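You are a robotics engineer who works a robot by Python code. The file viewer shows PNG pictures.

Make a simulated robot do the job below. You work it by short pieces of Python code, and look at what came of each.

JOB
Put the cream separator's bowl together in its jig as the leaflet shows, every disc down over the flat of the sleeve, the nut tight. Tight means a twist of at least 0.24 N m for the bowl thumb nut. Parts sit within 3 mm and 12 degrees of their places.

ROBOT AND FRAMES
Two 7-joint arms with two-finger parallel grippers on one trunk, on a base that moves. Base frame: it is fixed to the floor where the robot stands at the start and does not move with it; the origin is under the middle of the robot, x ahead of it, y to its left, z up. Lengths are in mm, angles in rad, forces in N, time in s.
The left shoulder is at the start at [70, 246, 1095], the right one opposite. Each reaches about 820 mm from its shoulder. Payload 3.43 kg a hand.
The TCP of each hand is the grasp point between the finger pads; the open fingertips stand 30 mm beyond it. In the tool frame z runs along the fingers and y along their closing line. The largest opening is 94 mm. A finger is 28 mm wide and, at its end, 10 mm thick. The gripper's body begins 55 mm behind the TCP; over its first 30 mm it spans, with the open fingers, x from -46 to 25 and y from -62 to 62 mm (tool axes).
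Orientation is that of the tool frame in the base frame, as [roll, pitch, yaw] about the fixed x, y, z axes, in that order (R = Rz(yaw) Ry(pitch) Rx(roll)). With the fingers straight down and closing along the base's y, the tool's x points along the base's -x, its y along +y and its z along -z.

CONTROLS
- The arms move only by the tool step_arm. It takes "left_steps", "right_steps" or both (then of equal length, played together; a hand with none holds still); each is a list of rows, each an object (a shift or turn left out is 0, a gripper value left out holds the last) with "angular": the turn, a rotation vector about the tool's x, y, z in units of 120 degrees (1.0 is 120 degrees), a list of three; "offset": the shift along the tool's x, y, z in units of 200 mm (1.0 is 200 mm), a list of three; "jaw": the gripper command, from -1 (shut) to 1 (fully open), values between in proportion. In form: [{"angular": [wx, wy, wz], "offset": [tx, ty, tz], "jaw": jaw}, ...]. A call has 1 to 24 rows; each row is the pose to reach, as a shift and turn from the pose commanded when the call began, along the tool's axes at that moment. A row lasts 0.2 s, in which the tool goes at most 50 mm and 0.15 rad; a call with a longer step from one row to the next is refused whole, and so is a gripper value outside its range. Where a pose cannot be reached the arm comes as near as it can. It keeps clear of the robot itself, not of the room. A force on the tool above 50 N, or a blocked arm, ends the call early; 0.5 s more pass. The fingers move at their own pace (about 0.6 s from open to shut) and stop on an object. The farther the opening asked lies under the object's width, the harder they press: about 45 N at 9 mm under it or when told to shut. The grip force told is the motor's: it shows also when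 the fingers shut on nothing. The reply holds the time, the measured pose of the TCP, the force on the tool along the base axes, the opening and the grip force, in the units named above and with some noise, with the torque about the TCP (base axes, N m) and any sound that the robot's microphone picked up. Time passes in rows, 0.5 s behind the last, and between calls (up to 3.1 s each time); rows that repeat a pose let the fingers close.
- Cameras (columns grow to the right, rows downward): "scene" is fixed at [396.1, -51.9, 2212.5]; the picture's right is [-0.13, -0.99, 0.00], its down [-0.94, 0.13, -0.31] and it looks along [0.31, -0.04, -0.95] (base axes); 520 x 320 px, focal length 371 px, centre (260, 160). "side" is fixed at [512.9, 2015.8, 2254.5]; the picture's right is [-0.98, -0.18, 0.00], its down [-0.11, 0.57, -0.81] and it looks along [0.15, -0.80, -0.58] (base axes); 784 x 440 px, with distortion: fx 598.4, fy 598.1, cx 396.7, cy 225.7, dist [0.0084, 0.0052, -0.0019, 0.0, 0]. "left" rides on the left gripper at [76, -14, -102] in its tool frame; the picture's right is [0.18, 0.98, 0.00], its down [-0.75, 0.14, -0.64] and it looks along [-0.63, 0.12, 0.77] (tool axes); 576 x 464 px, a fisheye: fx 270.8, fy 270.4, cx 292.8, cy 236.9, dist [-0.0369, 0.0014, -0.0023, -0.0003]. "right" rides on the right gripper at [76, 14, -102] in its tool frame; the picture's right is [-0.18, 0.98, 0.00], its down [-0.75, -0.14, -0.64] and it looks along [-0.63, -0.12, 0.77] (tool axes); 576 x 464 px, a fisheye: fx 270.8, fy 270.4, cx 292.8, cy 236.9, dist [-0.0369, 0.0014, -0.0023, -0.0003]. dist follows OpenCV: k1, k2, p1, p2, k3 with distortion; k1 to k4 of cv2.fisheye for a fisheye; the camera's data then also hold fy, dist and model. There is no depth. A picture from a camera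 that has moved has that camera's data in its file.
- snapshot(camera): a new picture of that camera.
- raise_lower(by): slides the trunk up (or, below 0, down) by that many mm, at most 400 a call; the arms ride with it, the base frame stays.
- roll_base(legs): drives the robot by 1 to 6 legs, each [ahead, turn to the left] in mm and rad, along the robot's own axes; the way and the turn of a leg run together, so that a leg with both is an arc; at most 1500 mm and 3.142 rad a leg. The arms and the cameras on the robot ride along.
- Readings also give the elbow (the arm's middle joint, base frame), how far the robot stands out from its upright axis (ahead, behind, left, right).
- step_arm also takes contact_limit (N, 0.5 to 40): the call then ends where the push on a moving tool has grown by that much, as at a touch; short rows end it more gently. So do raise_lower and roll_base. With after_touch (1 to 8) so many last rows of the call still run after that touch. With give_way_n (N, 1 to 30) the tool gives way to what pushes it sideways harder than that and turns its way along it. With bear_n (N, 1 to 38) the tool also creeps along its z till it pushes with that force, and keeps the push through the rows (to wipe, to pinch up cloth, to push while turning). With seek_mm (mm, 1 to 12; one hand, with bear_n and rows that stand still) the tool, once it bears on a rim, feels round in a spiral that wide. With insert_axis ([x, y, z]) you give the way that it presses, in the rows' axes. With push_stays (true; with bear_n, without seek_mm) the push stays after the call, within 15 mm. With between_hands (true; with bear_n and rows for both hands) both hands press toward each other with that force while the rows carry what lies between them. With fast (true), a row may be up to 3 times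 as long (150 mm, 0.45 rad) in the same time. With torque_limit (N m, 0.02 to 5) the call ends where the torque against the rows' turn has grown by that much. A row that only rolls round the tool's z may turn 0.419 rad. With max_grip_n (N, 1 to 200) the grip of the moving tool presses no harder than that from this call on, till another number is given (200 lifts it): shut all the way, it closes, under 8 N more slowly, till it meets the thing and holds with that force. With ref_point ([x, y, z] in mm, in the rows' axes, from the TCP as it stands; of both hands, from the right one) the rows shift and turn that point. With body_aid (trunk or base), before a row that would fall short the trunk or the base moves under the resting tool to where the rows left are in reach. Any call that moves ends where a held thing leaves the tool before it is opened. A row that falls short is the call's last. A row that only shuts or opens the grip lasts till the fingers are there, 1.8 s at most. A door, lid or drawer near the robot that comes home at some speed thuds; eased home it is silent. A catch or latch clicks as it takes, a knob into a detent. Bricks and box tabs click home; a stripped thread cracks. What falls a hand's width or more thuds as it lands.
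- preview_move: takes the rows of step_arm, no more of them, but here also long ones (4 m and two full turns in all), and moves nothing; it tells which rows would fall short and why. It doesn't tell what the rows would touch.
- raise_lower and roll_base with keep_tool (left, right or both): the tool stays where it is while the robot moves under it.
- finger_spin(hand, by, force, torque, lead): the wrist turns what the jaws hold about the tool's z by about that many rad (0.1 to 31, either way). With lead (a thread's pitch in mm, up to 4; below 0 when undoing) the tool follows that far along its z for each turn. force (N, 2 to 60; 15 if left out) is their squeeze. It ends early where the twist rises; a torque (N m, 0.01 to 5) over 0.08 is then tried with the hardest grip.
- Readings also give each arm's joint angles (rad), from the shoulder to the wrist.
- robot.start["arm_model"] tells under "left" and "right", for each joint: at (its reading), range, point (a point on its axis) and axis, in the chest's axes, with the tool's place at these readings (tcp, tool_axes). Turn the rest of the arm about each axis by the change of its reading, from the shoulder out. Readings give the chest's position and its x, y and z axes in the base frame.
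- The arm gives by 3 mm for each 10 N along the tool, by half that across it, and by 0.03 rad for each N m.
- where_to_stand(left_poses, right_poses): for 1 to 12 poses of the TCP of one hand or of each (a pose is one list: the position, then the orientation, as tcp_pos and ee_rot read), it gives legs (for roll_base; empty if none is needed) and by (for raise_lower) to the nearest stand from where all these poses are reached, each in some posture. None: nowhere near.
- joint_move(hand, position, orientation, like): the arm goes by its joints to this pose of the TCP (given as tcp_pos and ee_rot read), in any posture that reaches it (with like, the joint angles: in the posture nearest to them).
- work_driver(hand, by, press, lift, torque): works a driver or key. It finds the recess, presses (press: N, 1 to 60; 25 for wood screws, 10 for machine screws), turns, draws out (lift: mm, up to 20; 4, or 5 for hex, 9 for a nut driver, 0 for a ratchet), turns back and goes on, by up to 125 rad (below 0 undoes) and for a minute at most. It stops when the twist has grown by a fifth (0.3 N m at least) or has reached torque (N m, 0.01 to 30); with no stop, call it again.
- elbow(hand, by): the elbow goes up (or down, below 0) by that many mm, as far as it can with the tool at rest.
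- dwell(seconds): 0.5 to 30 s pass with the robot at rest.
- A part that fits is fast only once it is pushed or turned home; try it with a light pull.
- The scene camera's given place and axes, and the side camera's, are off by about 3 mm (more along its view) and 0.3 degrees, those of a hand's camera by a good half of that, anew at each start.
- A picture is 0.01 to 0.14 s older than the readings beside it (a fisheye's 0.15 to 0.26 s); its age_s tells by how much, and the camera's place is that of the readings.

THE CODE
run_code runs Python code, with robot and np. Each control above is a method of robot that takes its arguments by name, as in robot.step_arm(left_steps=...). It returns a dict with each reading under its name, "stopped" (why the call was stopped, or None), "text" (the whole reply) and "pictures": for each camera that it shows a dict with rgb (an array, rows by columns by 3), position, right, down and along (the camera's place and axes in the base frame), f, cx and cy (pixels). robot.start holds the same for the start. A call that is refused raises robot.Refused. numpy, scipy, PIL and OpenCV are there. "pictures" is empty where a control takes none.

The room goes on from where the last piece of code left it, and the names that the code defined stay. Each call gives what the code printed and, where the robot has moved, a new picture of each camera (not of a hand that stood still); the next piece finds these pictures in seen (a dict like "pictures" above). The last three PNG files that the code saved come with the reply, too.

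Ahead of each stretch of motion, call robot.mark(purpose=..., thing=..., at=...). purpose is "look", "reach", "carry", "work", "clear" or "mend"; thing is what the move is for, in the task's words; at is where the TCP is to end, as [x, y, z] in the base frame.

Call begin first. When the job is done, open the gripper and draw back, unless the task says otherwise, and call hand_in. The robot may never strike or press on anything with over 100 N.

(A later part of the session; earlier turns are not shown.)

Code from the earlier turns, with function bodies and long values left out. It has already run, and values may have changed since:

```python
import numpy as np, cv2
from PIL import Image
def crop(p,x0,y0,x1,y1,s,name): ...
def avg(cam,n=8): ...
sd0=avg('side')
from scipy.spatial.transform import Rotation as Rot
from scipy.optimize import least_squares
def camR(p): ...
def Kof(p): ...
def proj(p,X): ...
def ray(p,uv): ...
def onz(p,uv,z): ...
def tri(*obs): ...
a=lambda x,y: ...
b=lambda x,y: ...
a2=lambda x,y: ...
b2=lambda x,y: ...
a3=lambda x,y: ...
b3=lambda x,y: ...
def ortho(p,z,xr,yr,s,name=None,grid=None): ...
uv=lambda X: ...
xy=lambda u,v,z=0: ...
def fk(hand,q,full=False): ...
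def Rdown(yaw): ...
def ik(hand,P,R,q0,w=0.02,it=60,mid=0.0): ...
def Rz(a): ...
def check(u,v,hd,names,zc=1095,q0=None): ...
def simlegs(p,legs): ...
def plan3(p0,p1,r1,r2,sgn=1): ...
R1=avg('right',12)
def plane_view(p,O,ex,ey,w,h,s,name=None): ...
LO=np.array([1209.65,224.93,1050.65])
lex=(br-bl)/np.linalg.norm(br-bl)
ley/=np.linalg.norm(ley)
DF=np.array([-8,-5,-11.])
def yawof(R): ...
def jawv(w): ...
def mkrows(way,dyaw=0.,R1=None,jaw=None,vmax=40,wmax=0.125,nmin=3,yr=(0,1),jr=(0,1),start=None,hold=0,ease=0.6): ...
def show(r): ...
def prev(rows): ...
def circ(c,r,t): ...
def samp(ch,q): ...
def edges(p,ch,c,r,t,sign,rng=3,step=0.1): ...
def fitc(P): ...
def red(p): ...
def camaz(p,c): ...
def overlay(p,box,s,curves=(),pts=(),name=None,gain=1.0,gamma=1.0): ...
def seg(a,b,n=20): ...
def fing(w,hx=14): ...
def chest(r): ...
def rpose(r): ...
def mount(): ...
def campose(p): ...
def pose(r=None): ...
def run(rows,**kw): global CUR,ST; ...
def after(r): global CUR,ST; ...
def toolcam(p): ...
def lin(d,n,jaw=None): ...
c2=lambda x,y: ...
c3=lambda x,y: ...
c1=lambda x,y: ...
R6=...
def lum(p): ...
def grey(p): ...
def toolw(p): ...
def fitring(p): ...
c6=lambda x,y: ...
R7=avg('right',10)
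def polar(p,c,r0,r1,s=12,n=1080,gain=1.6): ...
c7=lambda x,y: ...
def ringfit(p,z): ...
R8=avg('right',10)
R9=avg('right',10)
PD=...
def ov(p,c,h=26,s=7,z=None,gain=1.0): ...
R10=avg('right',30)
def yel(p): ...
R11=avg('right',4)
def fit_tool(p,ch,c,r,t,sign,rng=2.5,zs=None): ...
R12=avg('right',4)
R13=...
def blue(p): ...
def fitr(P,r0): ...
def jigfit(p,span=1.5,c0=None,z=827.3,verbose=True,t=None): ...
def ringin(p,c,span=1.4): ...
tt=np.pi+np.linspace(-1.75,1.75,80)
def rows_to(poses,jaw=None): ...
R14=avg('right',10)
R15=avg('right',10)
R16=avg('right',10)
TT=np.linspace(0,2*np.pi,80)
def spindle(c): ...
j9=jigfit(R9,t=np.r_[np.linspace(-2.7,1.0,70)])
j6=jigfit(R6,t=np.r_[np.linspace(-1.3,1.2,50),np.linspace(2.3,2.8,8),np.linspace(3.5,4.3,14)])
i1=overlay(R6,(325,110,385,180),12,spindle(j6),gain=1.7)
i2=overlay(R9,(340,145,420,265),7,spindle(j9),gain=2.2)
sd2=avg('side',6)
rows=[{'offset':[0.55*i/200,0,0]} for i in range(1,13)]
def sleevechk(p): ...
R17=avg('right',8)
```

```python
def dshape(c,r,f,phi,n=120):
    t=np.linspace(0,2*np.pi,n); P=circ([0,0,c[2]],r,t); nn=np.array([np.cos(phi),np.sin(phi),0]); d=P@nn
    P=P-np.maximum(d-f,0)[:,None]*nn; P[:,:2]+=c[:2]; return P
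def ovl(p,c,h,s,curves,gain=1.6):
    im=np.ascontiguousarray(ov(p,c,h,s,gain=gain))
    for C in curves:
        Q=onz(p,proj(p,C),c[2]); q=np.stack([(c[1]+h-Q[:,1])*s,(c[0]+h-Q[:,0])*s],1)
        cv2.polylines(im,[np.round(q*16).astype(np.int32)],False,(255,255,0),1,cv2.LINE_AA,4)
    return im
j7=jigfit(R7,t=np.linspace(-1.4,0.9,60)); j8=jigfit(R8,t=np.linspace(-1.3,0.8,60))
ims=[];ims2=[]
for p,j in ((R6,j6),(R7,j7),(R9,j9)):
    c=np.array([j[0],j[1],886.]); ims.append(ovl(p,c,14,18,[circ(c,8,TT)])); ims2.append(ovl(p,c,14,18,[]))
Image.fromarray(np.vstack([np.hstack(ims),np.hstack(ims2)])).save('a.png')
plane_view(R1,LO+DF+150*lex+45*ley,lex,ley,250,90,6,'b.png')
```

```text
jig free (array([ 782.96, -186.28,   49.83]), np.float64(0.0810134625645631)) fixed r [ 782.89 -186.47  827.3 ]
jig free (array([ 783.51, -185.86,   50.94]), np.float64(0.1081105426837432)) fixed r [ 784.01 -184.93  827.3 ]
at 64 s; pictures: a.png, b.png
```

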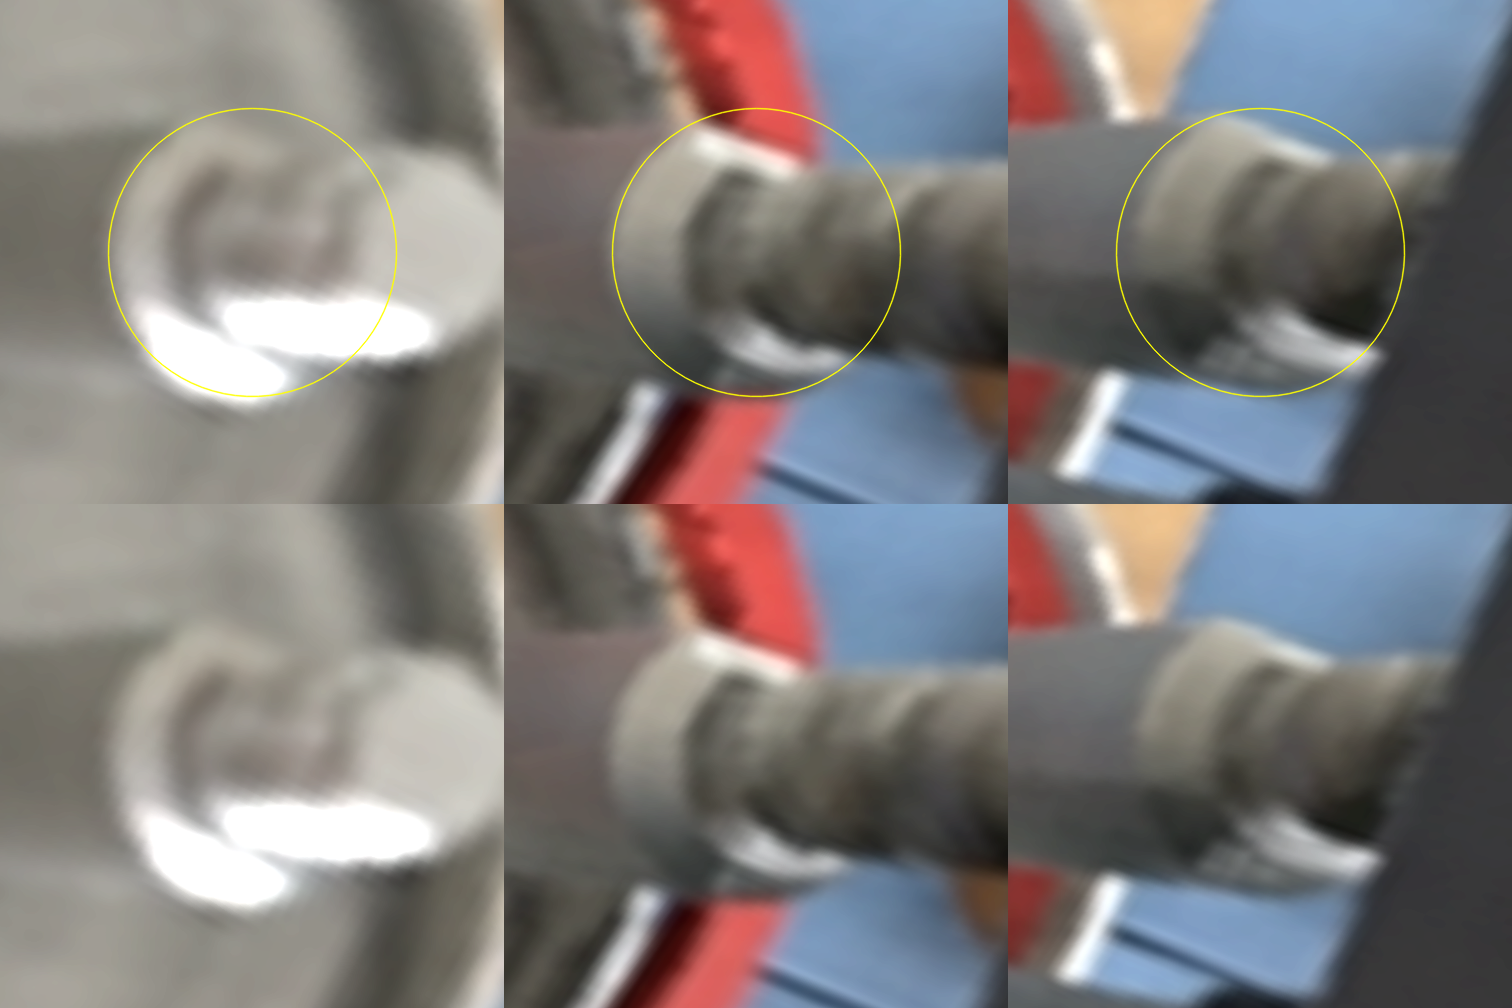

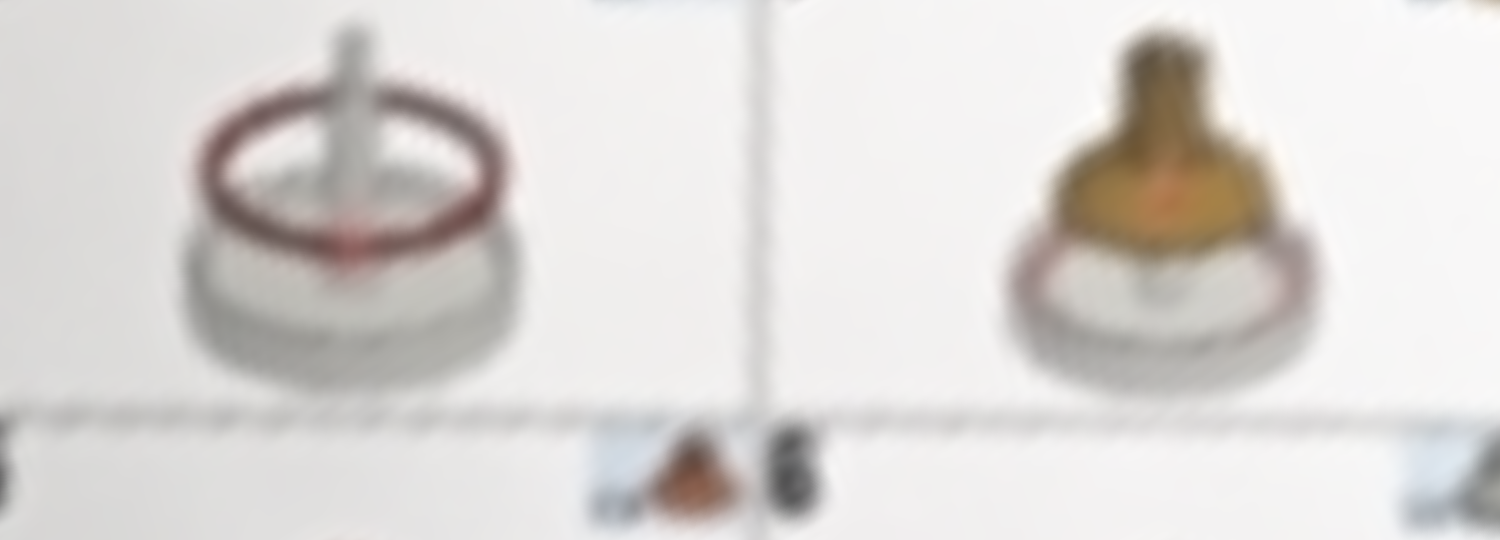

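```python
def sleeve_edges(p):
    q=toolw(p); e1,g,_=edges(q,lum(p),[1.5,1,-3],8.4,np.linspace(0,6.28,50),1,2.5); e2,g,_=edges(q,yel(p),[0.5,1,-56.5],37,tt,-1,3); return e1,e2[g>0.35*np.median(g)]
def onplane(q,e,O,Rm):
    d=ray(q,e); n=Rm[:,2]; t=((O-q['position'])@n)/(d@n); return (q['position']+d*t[:,None]-O)@Rm
def sleeve_pose(p):
    q=toolw(p); e1,e2=sleeve_edges(p)
    def f(v):
        Rm=Rot.from_rotvec([v[3],v[4],0]).as_matrix(); O=v[:3]
        A=onplane(q,e1,O,Rm); B=onplane(q,e2,O-53.5*Rm[:,2],Rm)
        return np.r_[np.hypot(A[:,0],A[:,1])-8.52,np.hypot(B[:,0],B[:,1])-37.0]
    s=least_squares(f,[1.5,1,-3,0,0],loss='soft_l1',f_scale=0.15); return s.x,np.median(abs(s.fun))
np.set_printoptions(precision=3)
for p in (R12,R13,R14,R15,R16,R17): print(sleeve_pose(p))
ims=[ov(toolw(p),np.array([1.5,1,-4.5]),h=18,s=16,gain=2.2) for p in (R12,R17)]
Image.fromarray(np.hstack(ims)).save('a.png')
```

```text
(array([ 0.973,  1.032, -2.37 ,  0.006,  0.002]), np.float64(0.10310418816052902))
(array([ 1.126,  1.036, -2.546, -0.002,  0.004]), np.float64(0.15846072679320855))
(array([ 1.271,  1.017, -2.678,  0.003,  0.005]), np.float64(0.20016996847987745))
(array([ 1.147,  1.018, -2.55 ,  0.002,  0.005]), np.float64(0.20407823253819402))
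(array([ 0.895,  1.124, -1.355, -0.002,  0.031]), np.float64(0.17392454606854457))
(array([ 0.895,  1.132, -1.332, -0.003,  0.032]), np.float64(0.1869909847041633))
at 64 s; pictures: a.png
```

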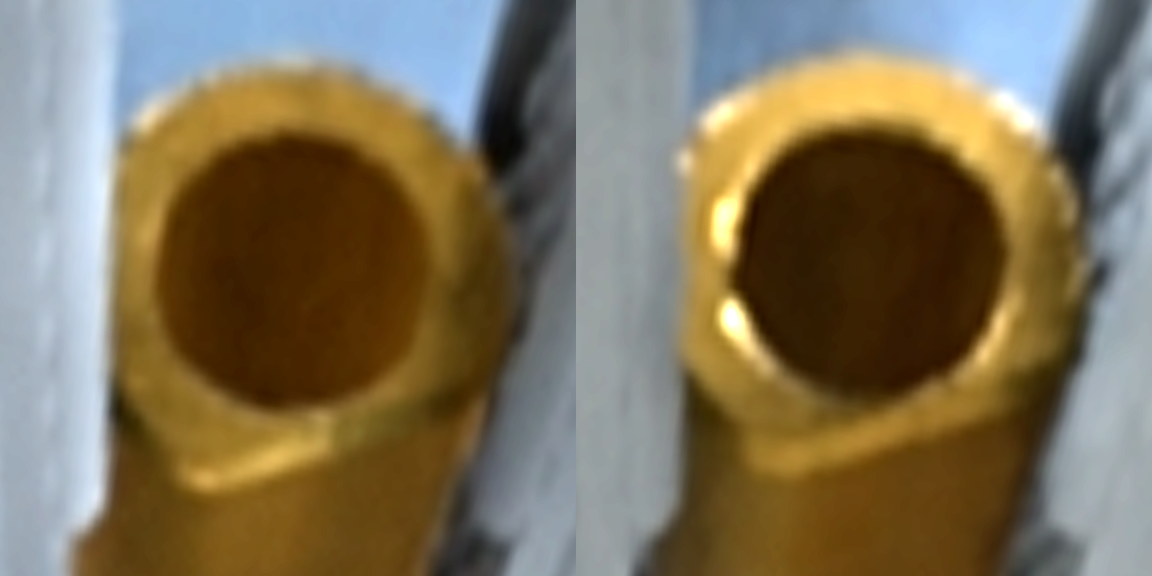

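```python
FT=np.array([0.8,0,54.8])
P,R=pose(); foot=P+R@FT
Pc=P+np.array([2.3,0.85,-0.5]); Rc=Rdown(np.deg2rad(-135))
Ry=lambda a:Rot.from_rotvec([0,a,0]).as_matrix()
rows=[]; n=13
for i in range(n+1):
    g=i/n; g=0.6*g+0.4*(3*g*g-2*g**3)
    Ri=Rdown(np.deg2rad(-135-84.5*g))@Ry(-0.029*g); Pi=foot+[0,0,3.5]-Ri@FT
    rows.append({'offset':[float(x) for x in Rc.T@(Pi-Pc)/200],'angular':[float(x) for x in Rot.from_matrix(Rc.T@Ri).as_rotvec()/np.deg2rad(120)]})
r=run(rows)
def sleevechk(p):
    jc=jigfit(p,1.3); v,res=sleeve_pose(p); P,R=pose(); Rw=R@np.diag([-1,1,-1.]); ax=Rw@Rot.from_rotvec([v[3],v[4]-0.003,0]).as_matrix()[:,2]
    foot=P+Rw@v[:3]-53.5*ax; print('in grip',v,'axis',ax,'foot',foot,'off',foot[:2]-jc[:2]); return jc,foot,ax
R18=avg('right',8); jc,foot,ax=sleevechk(R18); crop(R18,190,70,400,290,5,'a.png')
```

```text
t 67.4 stopped None | pos [785.8, -184.6, 943.4] rot [-3.131, 0.026, -0.689] yaw 140.5 F [-0.1, 0.8, -1.6] T [0.0, 0.01, -0.02] w 26.8 g 32.7 
   q [2.042, 1.899, 1.363, 1.504, 0.599, 2.285, -0.157] elbow [463.3, -155.5, 1064.3] chest [252.8, 333.0, 1098.5]
   >> right joints allow a turn about the tool's z of: [3.665, -2.967]
   cam-pose [ 783.813 -185.806  945.377] yaw 140.6 tilt [-12.759  23.579]
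jig free (array([ 781.114, -187.352,   49.803]), np.float64(0.10077902829241481)) fixed r [ 780.964 -187.159  827.3  ]
in grip [ 0.604  1.259 -1.141  0.009  0.028] axis [-0.001 -0.001  1.   ] foot [ 782.598 -186.314  890.738] off [1.635 0.845]
at 67 s; pictures: scene, right, side, a.png
```

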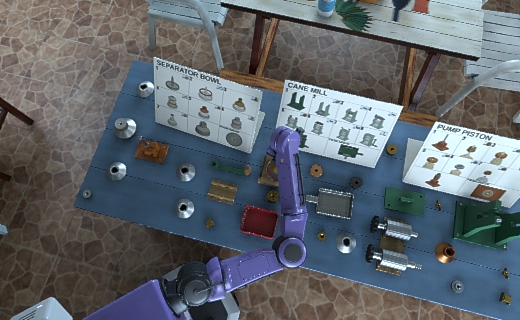

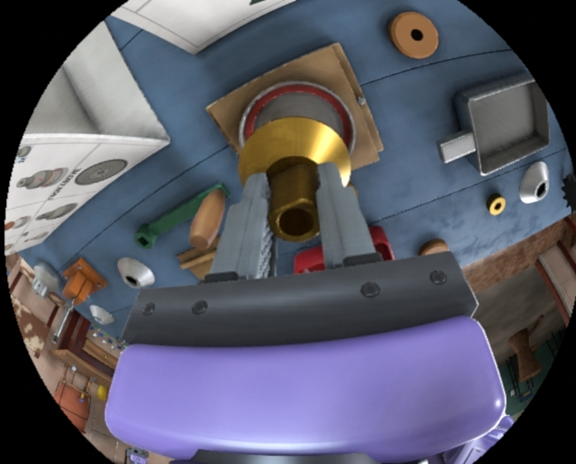

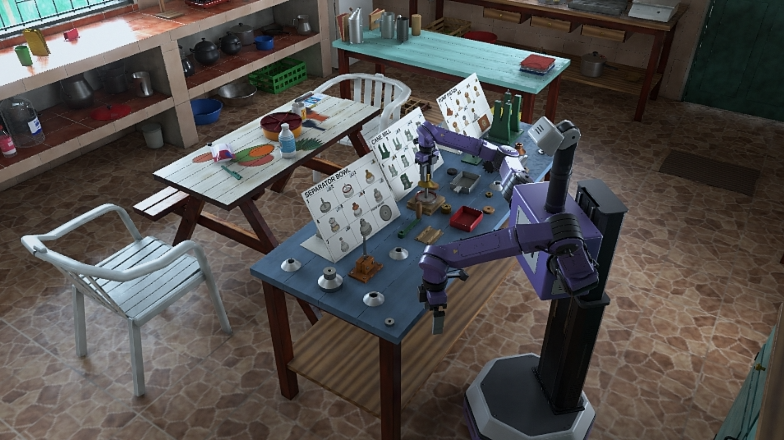

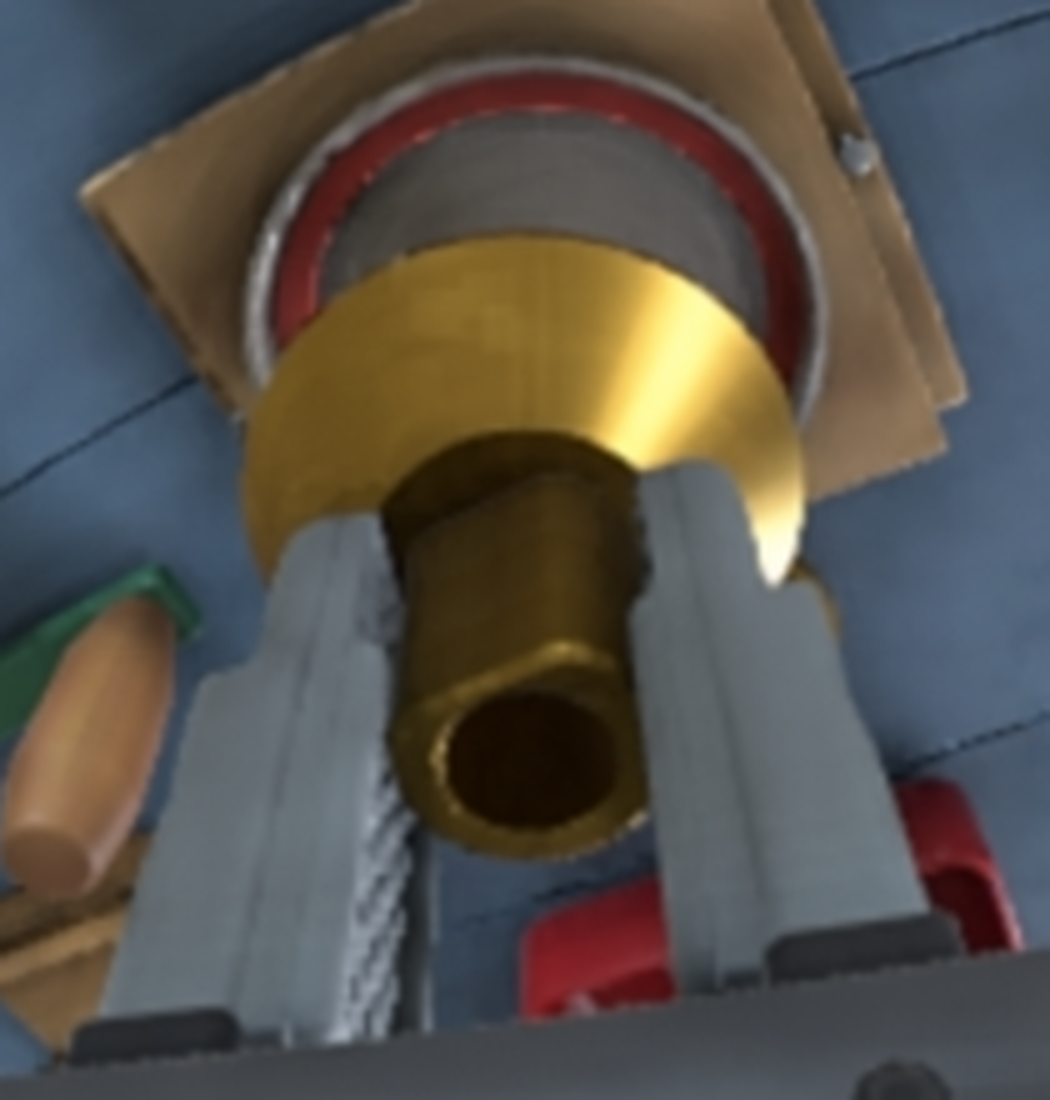

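```python
robot.mark(purpose='carry',thing='brass sleeve',at=[784,-186,877])
P,R=pose(); T=P+[-1.5,-0.7,0]; T[2]=0
zs=[945,943.5,942,940,937]+list(np.linspace(931,885,9))+list(np.linspace(882.5,872,8))
r=run(rows_to([(T+[0,0,z],R) for z in zs]),contact_limit=10)
R19=avg('right',8); jc,foot,ax=sleevechk(R19); crop(R19,190,70,400,290,5,'a.png')
```

```text
t 72.3 stopped None | pos [784.5, -184.7, 875.4] rot [-3.139, 0.026, -0.685] yaw 140.8 F [2.1, -2.7, 6.4] T [-0.18, 0.2, 0.03] w 26.8 g 32.8 
   q [2.136, 1.948, 1.131, 1.511, 0.695, 2.053, -0.023] elbow [454.6, -154.0, 1042.4] chest [252.7, 332.8, 1099.8]
   >> right joints allow a turn about the tool's z of: [3.665, -3.142]
   cam-pose [ 782.655 -184.674  876.253] yaw 140.7 tilt [-15.122  17.951]
jig free (array([ 781.387, -185.48 ,   50.19 ]), np.float64(0.061589178441799675)) fixed r [ 781.542 -185.657  827.3  ]
in grip [-2.081  2.415  1.456 -0.02  -0.019] axis [ 0.02  -0.048  0.999] foot [ 781.712 -185.324  824.222] off [0.17  0.333]
at 72 s; pictures: scene, right, side, a.png
```

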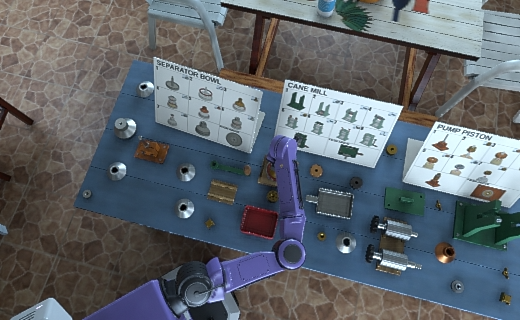

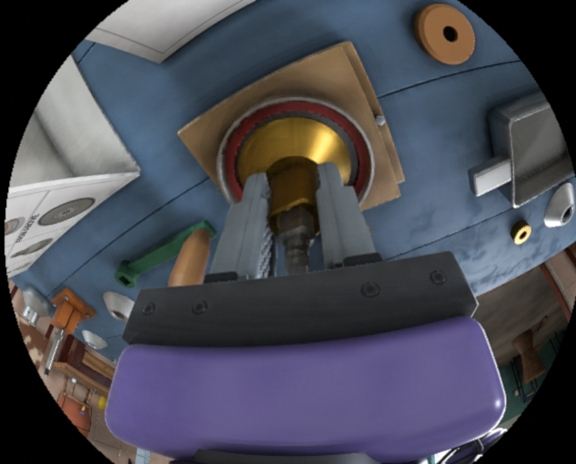

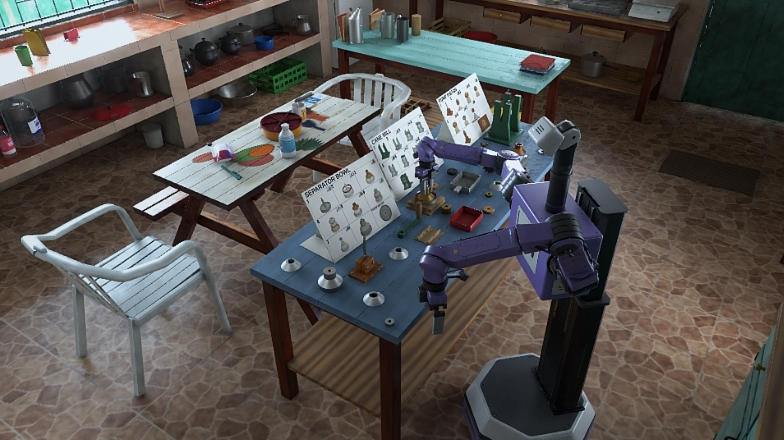

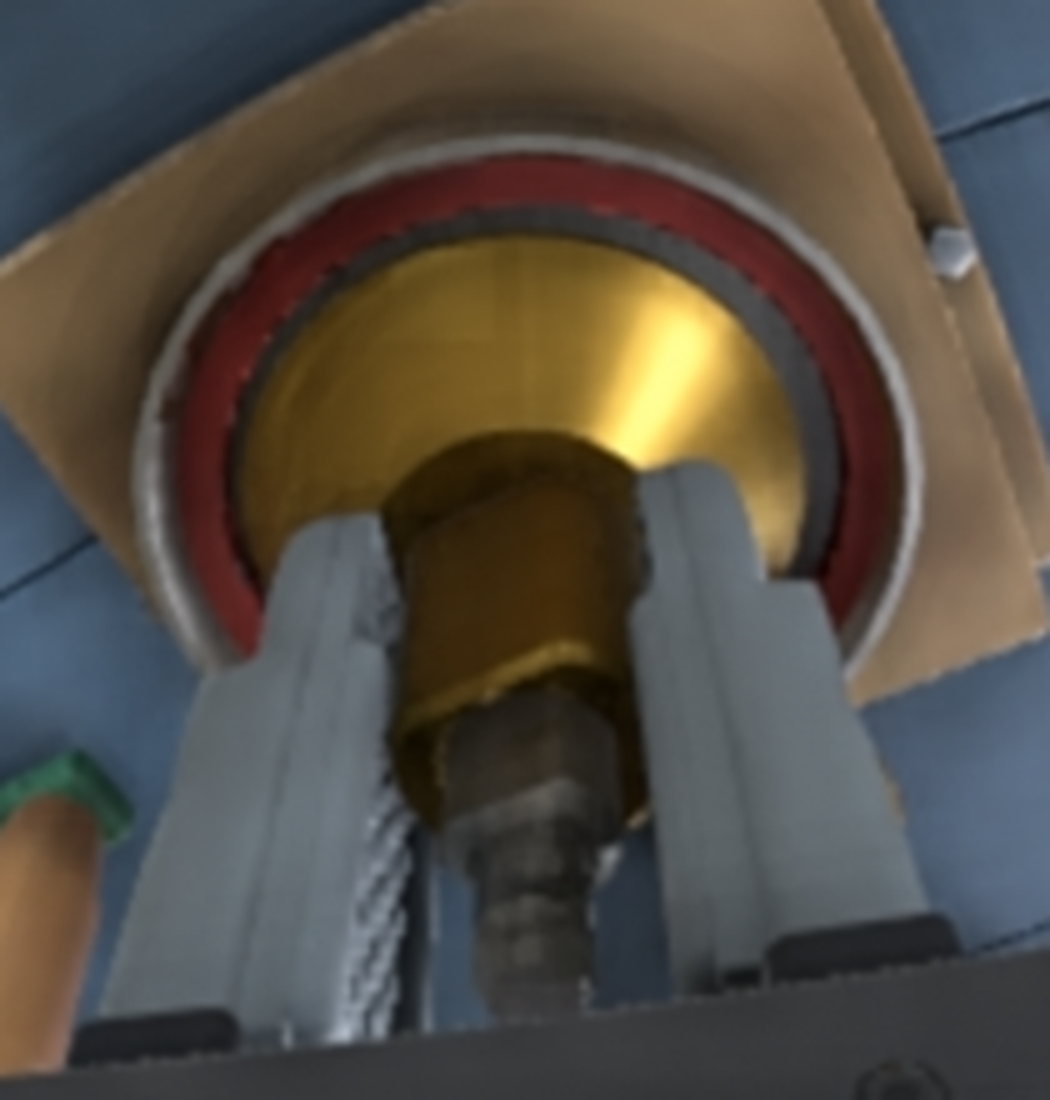

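```python
robot.mark(purpose='reach',thing='first disc',at=[693,199,808])
def unwrap_to(target_deg): # turn from the present yaw to target, chosen within the wrist's range by the caller
    y=np.rad2deg(yawof(pose()[1])); 
    while y>YAWNOW+180: y-=360
    while y<YAWNOW-180: y+=360
    return np.deg2rad(target_deg-y)
YAWNOW=-219
P,R=pose()
rows=mkrows([P+[0,0,45],P+[-8,30,72],[712,120,915],[693,199,856]],unwrap_to(-130),jaw=90,vmax=36,yr=(0.12,0.95),jr=(0,0.3),hold=0)
for x in rows: x['jaw']=max(x['jaw'],jawv(50))
rows=[{'jaw':jawv(50)}]+rows
print(len(rows)); r=run(rows); YAWNOW=-130
R20=avg('right',10); crop(R20,210,70,390,250,6,'a.png')
Image.fromarray(ov(R20,PD['D'],h=24,s=20)).save('b.png')
```

```text
20
t 77.9 stopped None | pos [695.0, 199.5, 852.8] rot [-3.138, -0.008, 0.869] yaw -130.2 F [0.1, -0.2, 0.2] T [-0.01, 0.0, 0.0] w 89.5 g 0.1 
   q [1.997, 1.431, 0.939, 2.347, 0.974, 1.642, -0.079] elbow [574.6, -109.5, 1110.3] chest [253.1, 332.8, 1099.6]
   >> right joints allow a turn about the tool's z of: [2.967, -2.967]
   cam-pose [695.534 198.775 852.231] yaw -130.1 tilt [ 0.738 10.713]
at 78 s; pictures: scene, right, side, a.png, b.png
```

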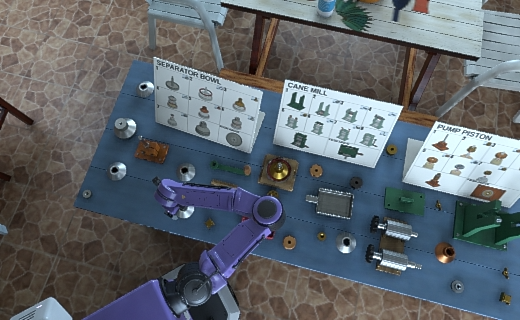

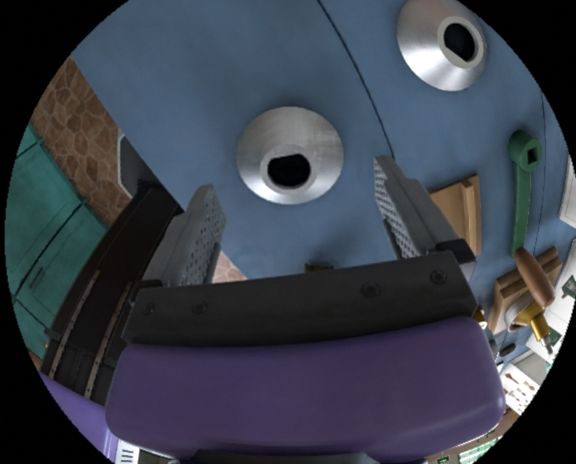

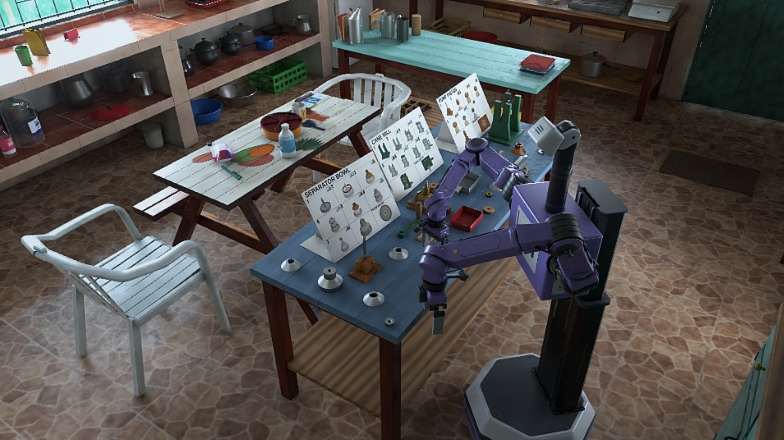

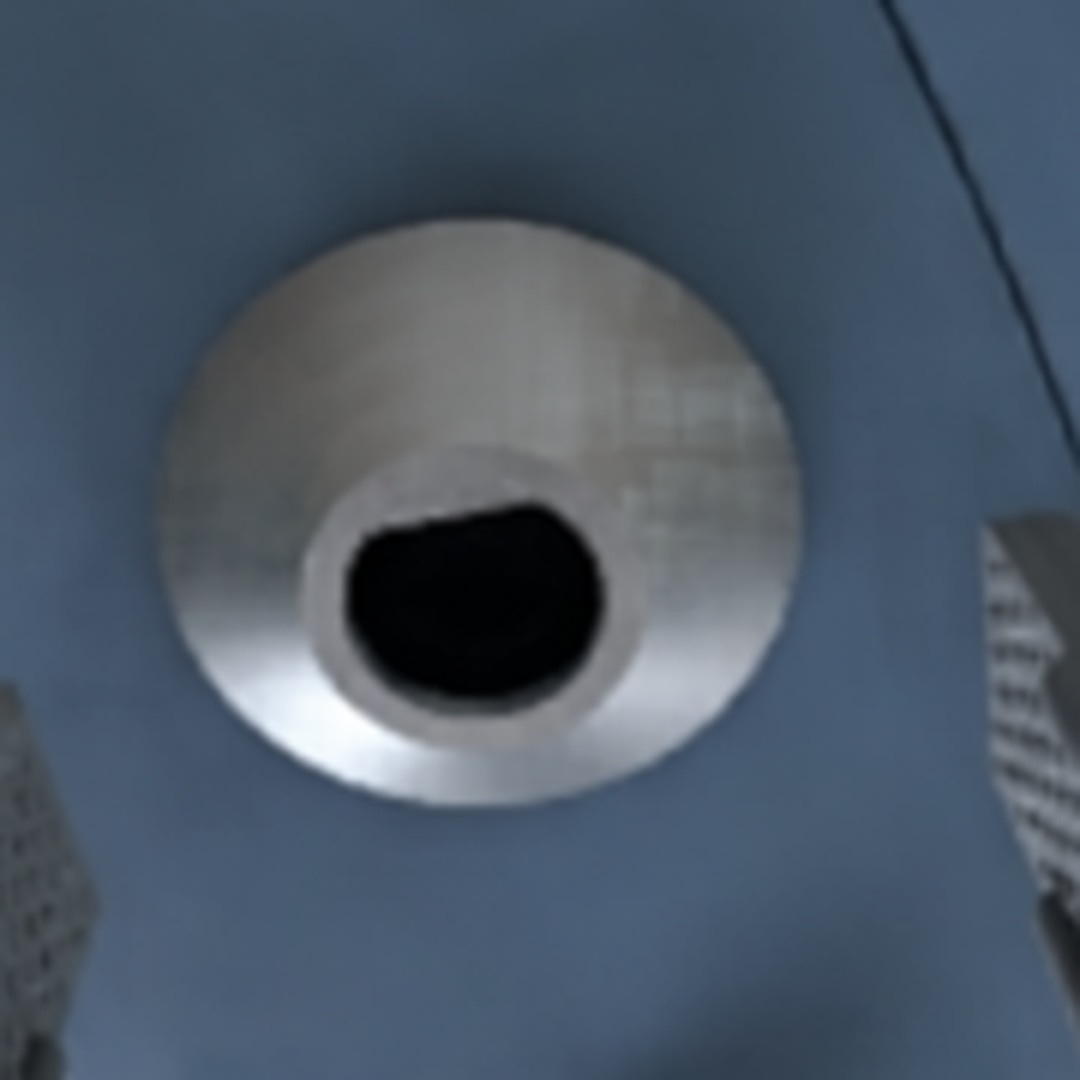

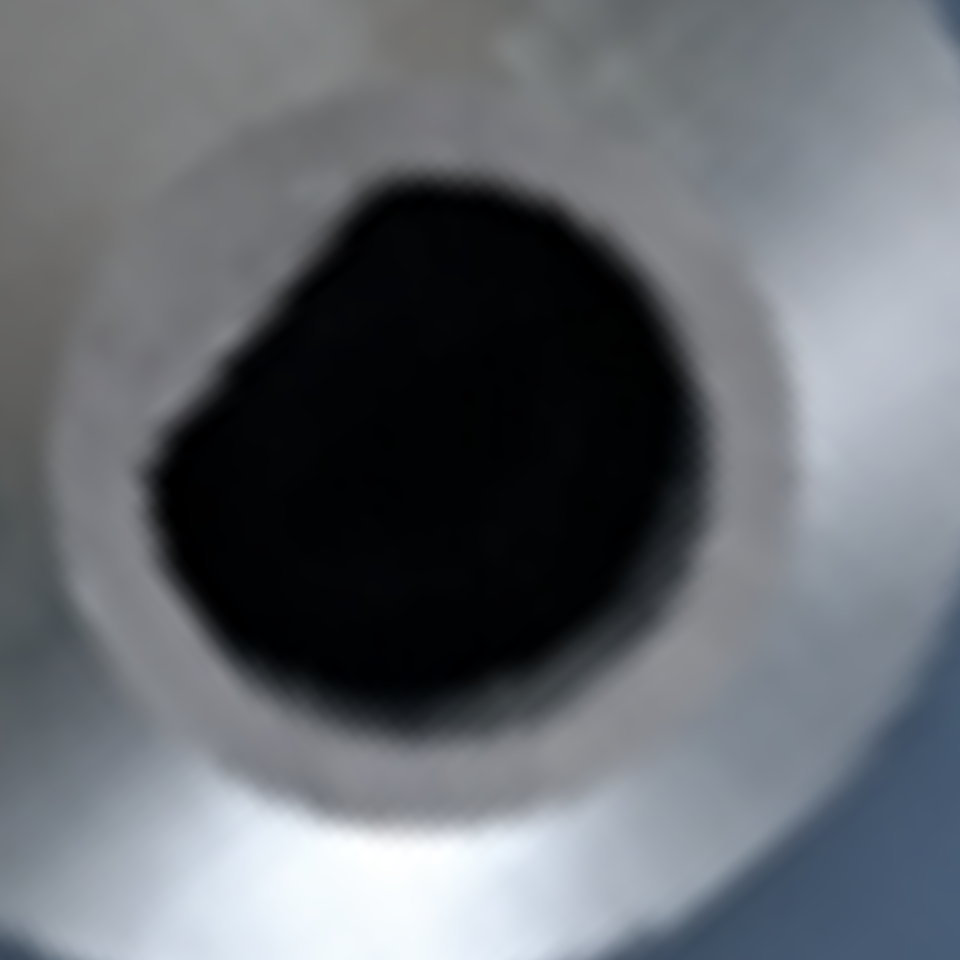

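```python
def blu(p): im=p['rgb'].astype(float); return (im[...,2]-im[...,0])/(im.sum(2)+30)*255
def dsd(P,c,r,f,phi):
    d=P[:,:2]-c[:2]; return np.maximum(np.hypot(d[:,0],d[:,1])-r,d@np.array([np.cos(phi),np.sin(phi)])-f)
def holeedge(p,q,c,n=90):
    L=lum(p); t=np.linspace(0,2*np.pi,n,endpoint=False); ds=np.arange(3,18,0.1)
    v=samp(L,proj(q,np.concatenate([circ(c,r,t) for r in ds]))).reshape(len(ds),n)
    lo=np.percentile(v[:20],50); hi=np.percentile(v[-25:],25); th=lo+0.33*(hi-lo); rr=[]
    for k in range(n):
        i=np.argmax(v[:,k]>th); rr.append(ds[i] if i>0 else np.nan)
    rr=np.array(rr); ok=~np.isnan(rr)
    return proj(q,np.stack([c[0]+rr*np.cos(t),c[1]+rr*np.sin(t),np.full(n,c[2])],1)[ok])
def holefit(p,q,c,free=False,th=3.0,RH=14.0,FH=10.1):
    c=np.array(c,float)
    for it in range(2):
        e=holeedge(p,q,c); A=onz(q,e,c[2]); B=onz(q,e,c[2]-th); best=None
        for ph in np.arange(0,6.28,0.5):
            fn=lambda v:np.maximum(dsd(A,v,*((v[3],v[4]) if free else (RH,FH)),v[2]),dsd(B,v,*((v[3],v[4]) if free else (RH,FH)),v[2]))
            s=least_squares(fn,[c[0],c[1],ph]+([RH,FH] if free else []),loss='soft_l1',f_scale=0.2)
            if best is None or s.cost<best.cost: best=s
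        c[:2]=best.x[:2]
    return c,(np.rad2deg(best.x[2])+180)%360-180,best.x[3:],np.median(abs(best.fun))
def rimfit(p,q,c,t=None,ch=None,sign=1):
    c=np.array(c,float); t=np.linspace(0,2*np.pi,90) if t is None else t
    for rng in (5,2):
        e,g,_=edges(q,blu(p) if ch is None else ch,c,37,t,sign,rng); f=fitc(onz(q,e[g>0.3*np.median(g)],c[2])); c[:2]=f[0][:2]
    return f
for z in (776,778,780): print(z,rimfit(R20,R20,[695,200,z]))
for z in (796,798,800): print(z,holefit(R20,R20,[694,201,z],True))
print('C',[holefit(R20,R20,[PD['C'][0],PD['C'][1],z],True) for z in (798,)],rimfit(R20,R20,[PD['C'][0]+3,PD['C'][1]+3,778],camaz(R20,PD['C'])+np.linspace(-1.9,1.9,60)))
print('B',holefit(R11,R11,[PD['B'][0]+2,PD['B'][1]+2,798],True))
```

```text
776 (array([694.039, 201.609,  38.648]), np.float64(0.04785744847857032))
778 (array([694.75 , 202.107,  38.56 ]), np.float64(0.05844920893368055))
780 (array([695.43 , 202.608,  38.327]), np.float64(0.16071784279146328))
796 (array([693.922, 201.497, 796.   ]), np.float64(50.99258362223799), array([14.01 , 10.761]), np.float64(0.11405761850352558))
798 (array([694.689, 202.062, 798.   ]), np.float64(50.936596156239204), array([13.848, 10.636]), np.float64(0.10261264015849392))
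800 (array([695.439, 202.626, 800.   ]), np.float64(51.07703121112752), array([13.678, 10.513]), np.float64(0.1122136884169258))
C [(array([840.049, 183.693, 798.   ]), np.float64(-160.29397360296525), array([13.838, 10.028]), np.float64(0.14162641038336243))] (array([840.058, 183.787,  38.444]), np.float64(0.034334893307146785))
B (array([882.257, 460.046, 798.   ]), np.float64(-57.88572075258304), array([13.611, 11.21 ]), np.float64(0.10429253028391905))
at 78 s; pictures: none, as the robot has not moved
```

```python
def descend_pick(c,yawdeg=None,zt=808,open_=88):
    P,R=pose(); yw=yawof(R) if yawdeg is None else np.deg2rad(yawdeg); R1=Rdown(yw)
    T=np.array([c[0],c[1],0])-R[:,1]*1.0; T[2]=0
    zs=list(np.linspace(P[2]-7,zt+5,max(3,int((P[2]-zt-5)/7)))); n=len(zs); ps=[]
    dR=Rot.from_matrix(R1@R.T).as_rotvec()
    for i,z in enumerate(zs):
        g=min(1,(i+1)/max(1,n-2)); X=P+(T-P)*g; X[2]=z; ps.append((X,Rot.from_rotvec(dR*g).as_matrix()@R))
    ps+=[(T+[0,0,z],R1) for z in np.arange(zt+3.5,zt-7,-1.3)]
    return run(rows_to(ps,jaw=open_),contact_limit=3)
r=descend_pick([694.6,202.0])
R21=avg('right',5)
def toolfit(p,zt=-10.5):
    q=toolw(p); h=holefit(p,q,[0,1,zt],RH=13.9,FH=10.6)
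    t=np.r_[np.linspace(-0.9,0.9,30),np.pi+np.linspace(-1.0,1.0,35)]
    c=np.array([h[0][0],h[0][1],zt-20]); e,g,_=edges(q,lum(p),c,38.4,t,0,2.5); f=fitc(onz(q,e,zt-20))
    print('hole',h,'rim',f); return h
h=toolfit(R21)
if r['stopped'] and abs(h[0][1]-1)<4 and abs(h[0][0])<4:
    r=run([{'jaw':-1.0}],max_grip_n=20); R22=avg('right',6); h=toolfit(R22); crop(R22,190,100,410,290,6,'a.png')
```

```text
t 81.5 stopped stopped in row 12 (right hand): the force on the tool changed by as much as was asked; the commanded pose now lies on the row's line, as far along as the tool got | pos [694.2, 203.8, 810.6] rot [-3.141, 0.0, 0.871] yaw -130.1 F [0.0, -0.3, 0.4] T [-0.05, -0.02, -0.03] w 87.7 g 0.2 
   q [1.904, 1.361, 0.887, 2.306, 0.941, 1.496, 0.024] elbow [590.8, -95.4, 1110.3] chest [253.0, 332.8, 1099.6]
   >> right joints allow a turn about the tool's z of: [2.967, -3.142]
   >> stopped in row 12 (right hand): the force on the tool changed by as much as was asked; the commanded pose now lies on the row's line, as far along as the tool got
   cam-pose [694.086 201.903 810.163] yaw -130.1 tilt [1.122 1.406]
hole (array([  2.033,   2.428, -10.5  ]), np.float64(-179.62113921328955), array([], dtype=float64), np.float64(0.1515705296808001)) rim (array([ 2.226,  2.434, 38.769]), np.float64(0.09787013973972591))
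t 82.8 stopped None | pos [692.2, 205.5, 812.8] rot [3.129, -0.001, 0.87] yaw -130.2 F [-2.3, 1.4, 7.9] T [-0.18, -0.17, 0.01] w 73.5 g 16.5 
   q [1.909, 1.354, 0.888, 2.311, 0.934, 1.51, 0.03] elbow [589.0, -99.0, 1110.7] chest [252.5, 334.2, 1097.8]
   >> right joints allow a turn about the tool's z of: [2.967, -3.142]
   cam-pose [694.388 203.873 812.353] yaw -130.1 tilt [ 9.072 -5.864]
hole (array([  0.926,   4.304, -10.5  ]), np.float64(-177.85348509779345), array([], dtype=float64), np.float64(0.26475626755325354)) rim (array([ 1.546,  3.126, 38.468]), np.float64(0.36023402519225556))
at 83 s; pictures: scene, right, side, a.png
```

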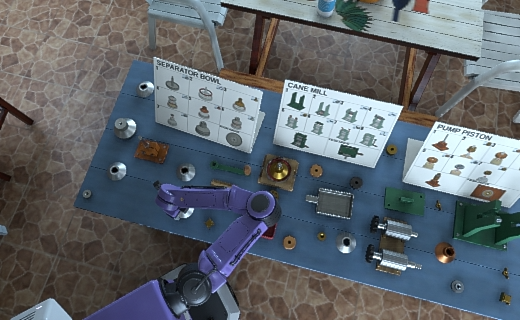

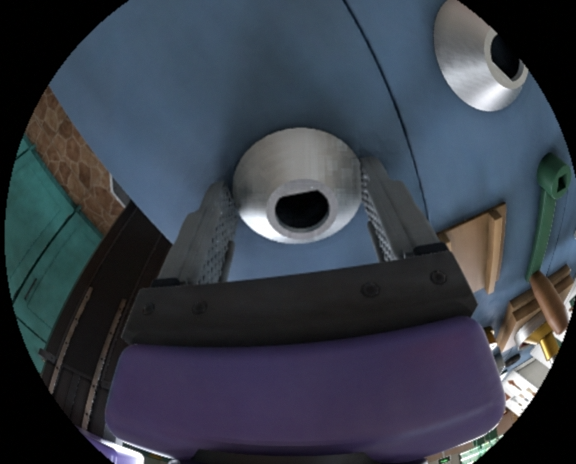

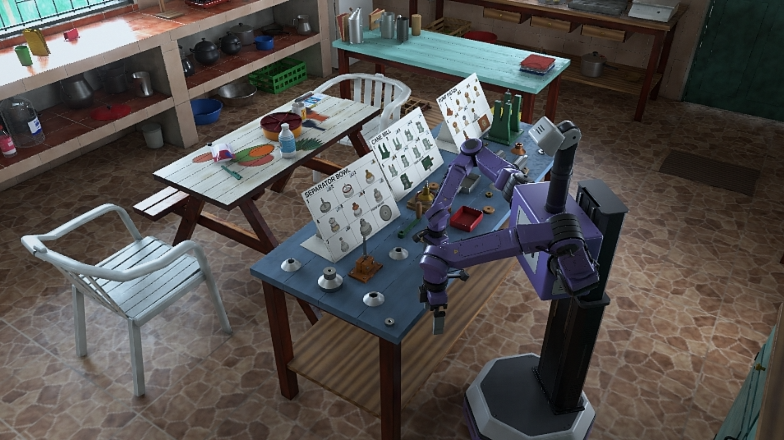

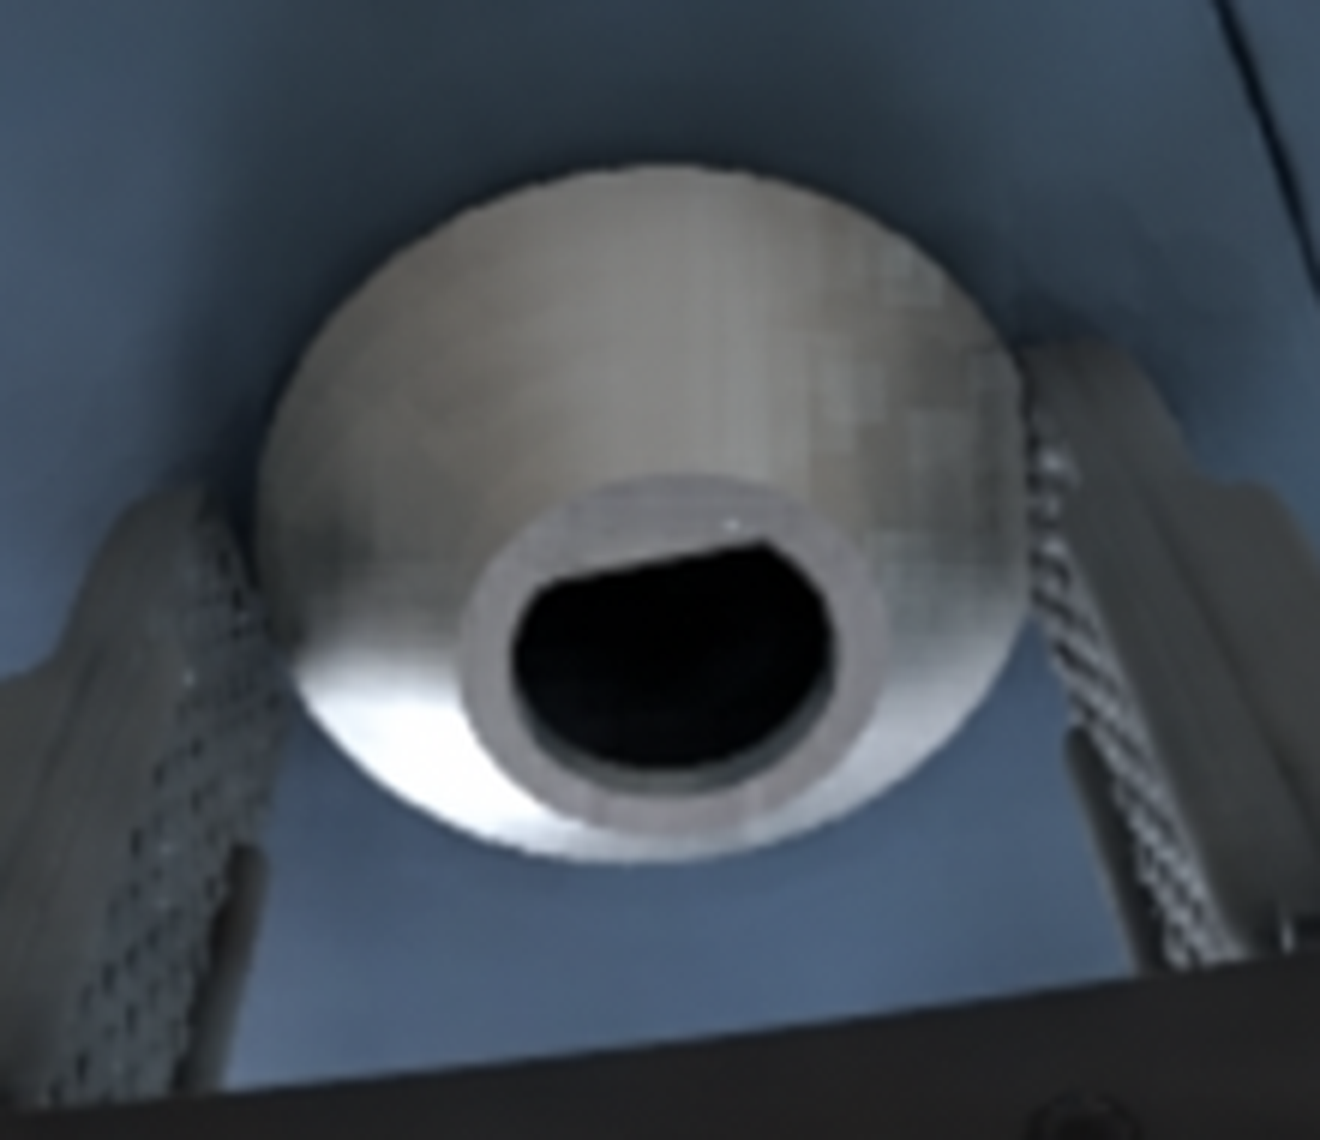

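```python
robot.mark(purpose='mend',thing='first disc',at=[694,202,809])
o=[-1.5/200,1.0/200,0]
r=run([{'jaw':jawv(84)},{'offset':o,'jaw':jawv(84)},{'offset':[o[0],o[1],2/200]},{'offset':[o[0],o[1],3.6/200]},{'offset':[o[0],o[1],3.6/200]}])
R21=avg('right',4); h=toolfit(R21)
r=run([{'jaw':-1.0}],max_grip_n=12); R22=avg('right',6); h=toolfit(R22); crop(R22,190,100,410,290,6,'a.png')
```

```text
t 84.7 stopped None | pos [693.6, 202.8, 810.7] rot [-3.14, -0.004, 0.869] yaw -130.2 F [1.5, 3.1, 11.5] T [0.18, 0.37, 0.0] w 84.5 g 1.1 
   q [1.904, 1.368, 0.881, 2.306, 0.939, 1.494, 0.021] elbow [589.6, -98.1, 1109.3] chest [252.7, 334.3, 1097.9]
   >> right joints allow a turn about the tool's z of: [2.967, -3.142]
   cam-pose [694.335 201.519 809.551] yaw -130.0 tilt [4.84  5.275]
hole (array([ -0.017,   4.771, -10.5  ]), np.float64(-178.50964922287233), array([], dtype=float64), np.float64(0.11594437846165206)) rim (array([ 0.298,  4.658, 38.755]), np.float64(0.07510710439700574))
t 85.7 stopped None | pos [693.5, 202.7, 810.7] rot [-3.141, -0.002, 0.869] yaw -130.2 F [-0.6, 0.7, 12.2] T [0.19, 0.27, -0.05] w 77.2 g 8.4 
   q [1.906, 1.365, 0.881, 2.304, 0.941, 1.496, 0.019] elbow [592.1, -98.4, 1109.3] chest [252.2, 334.1, 1097.8]
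   >> right joints allow a turn about the tool's z of: [2.967, -3.142]
   cam-pose [693.447 202.351 809.711] yaw -130.1 tilt [0.471 1.231]
hole (array([ -0.105,   1.325, -10.5  ]), np.float64(-178.60611806823363), array([], dtype=float64), np.float64(0.10551226116281054)) rim (array([ 0.074,  1.314, 38.753]), np.float64(0.08489191186118461))
at 86 s; pictures: scene, right, side, a.png
```

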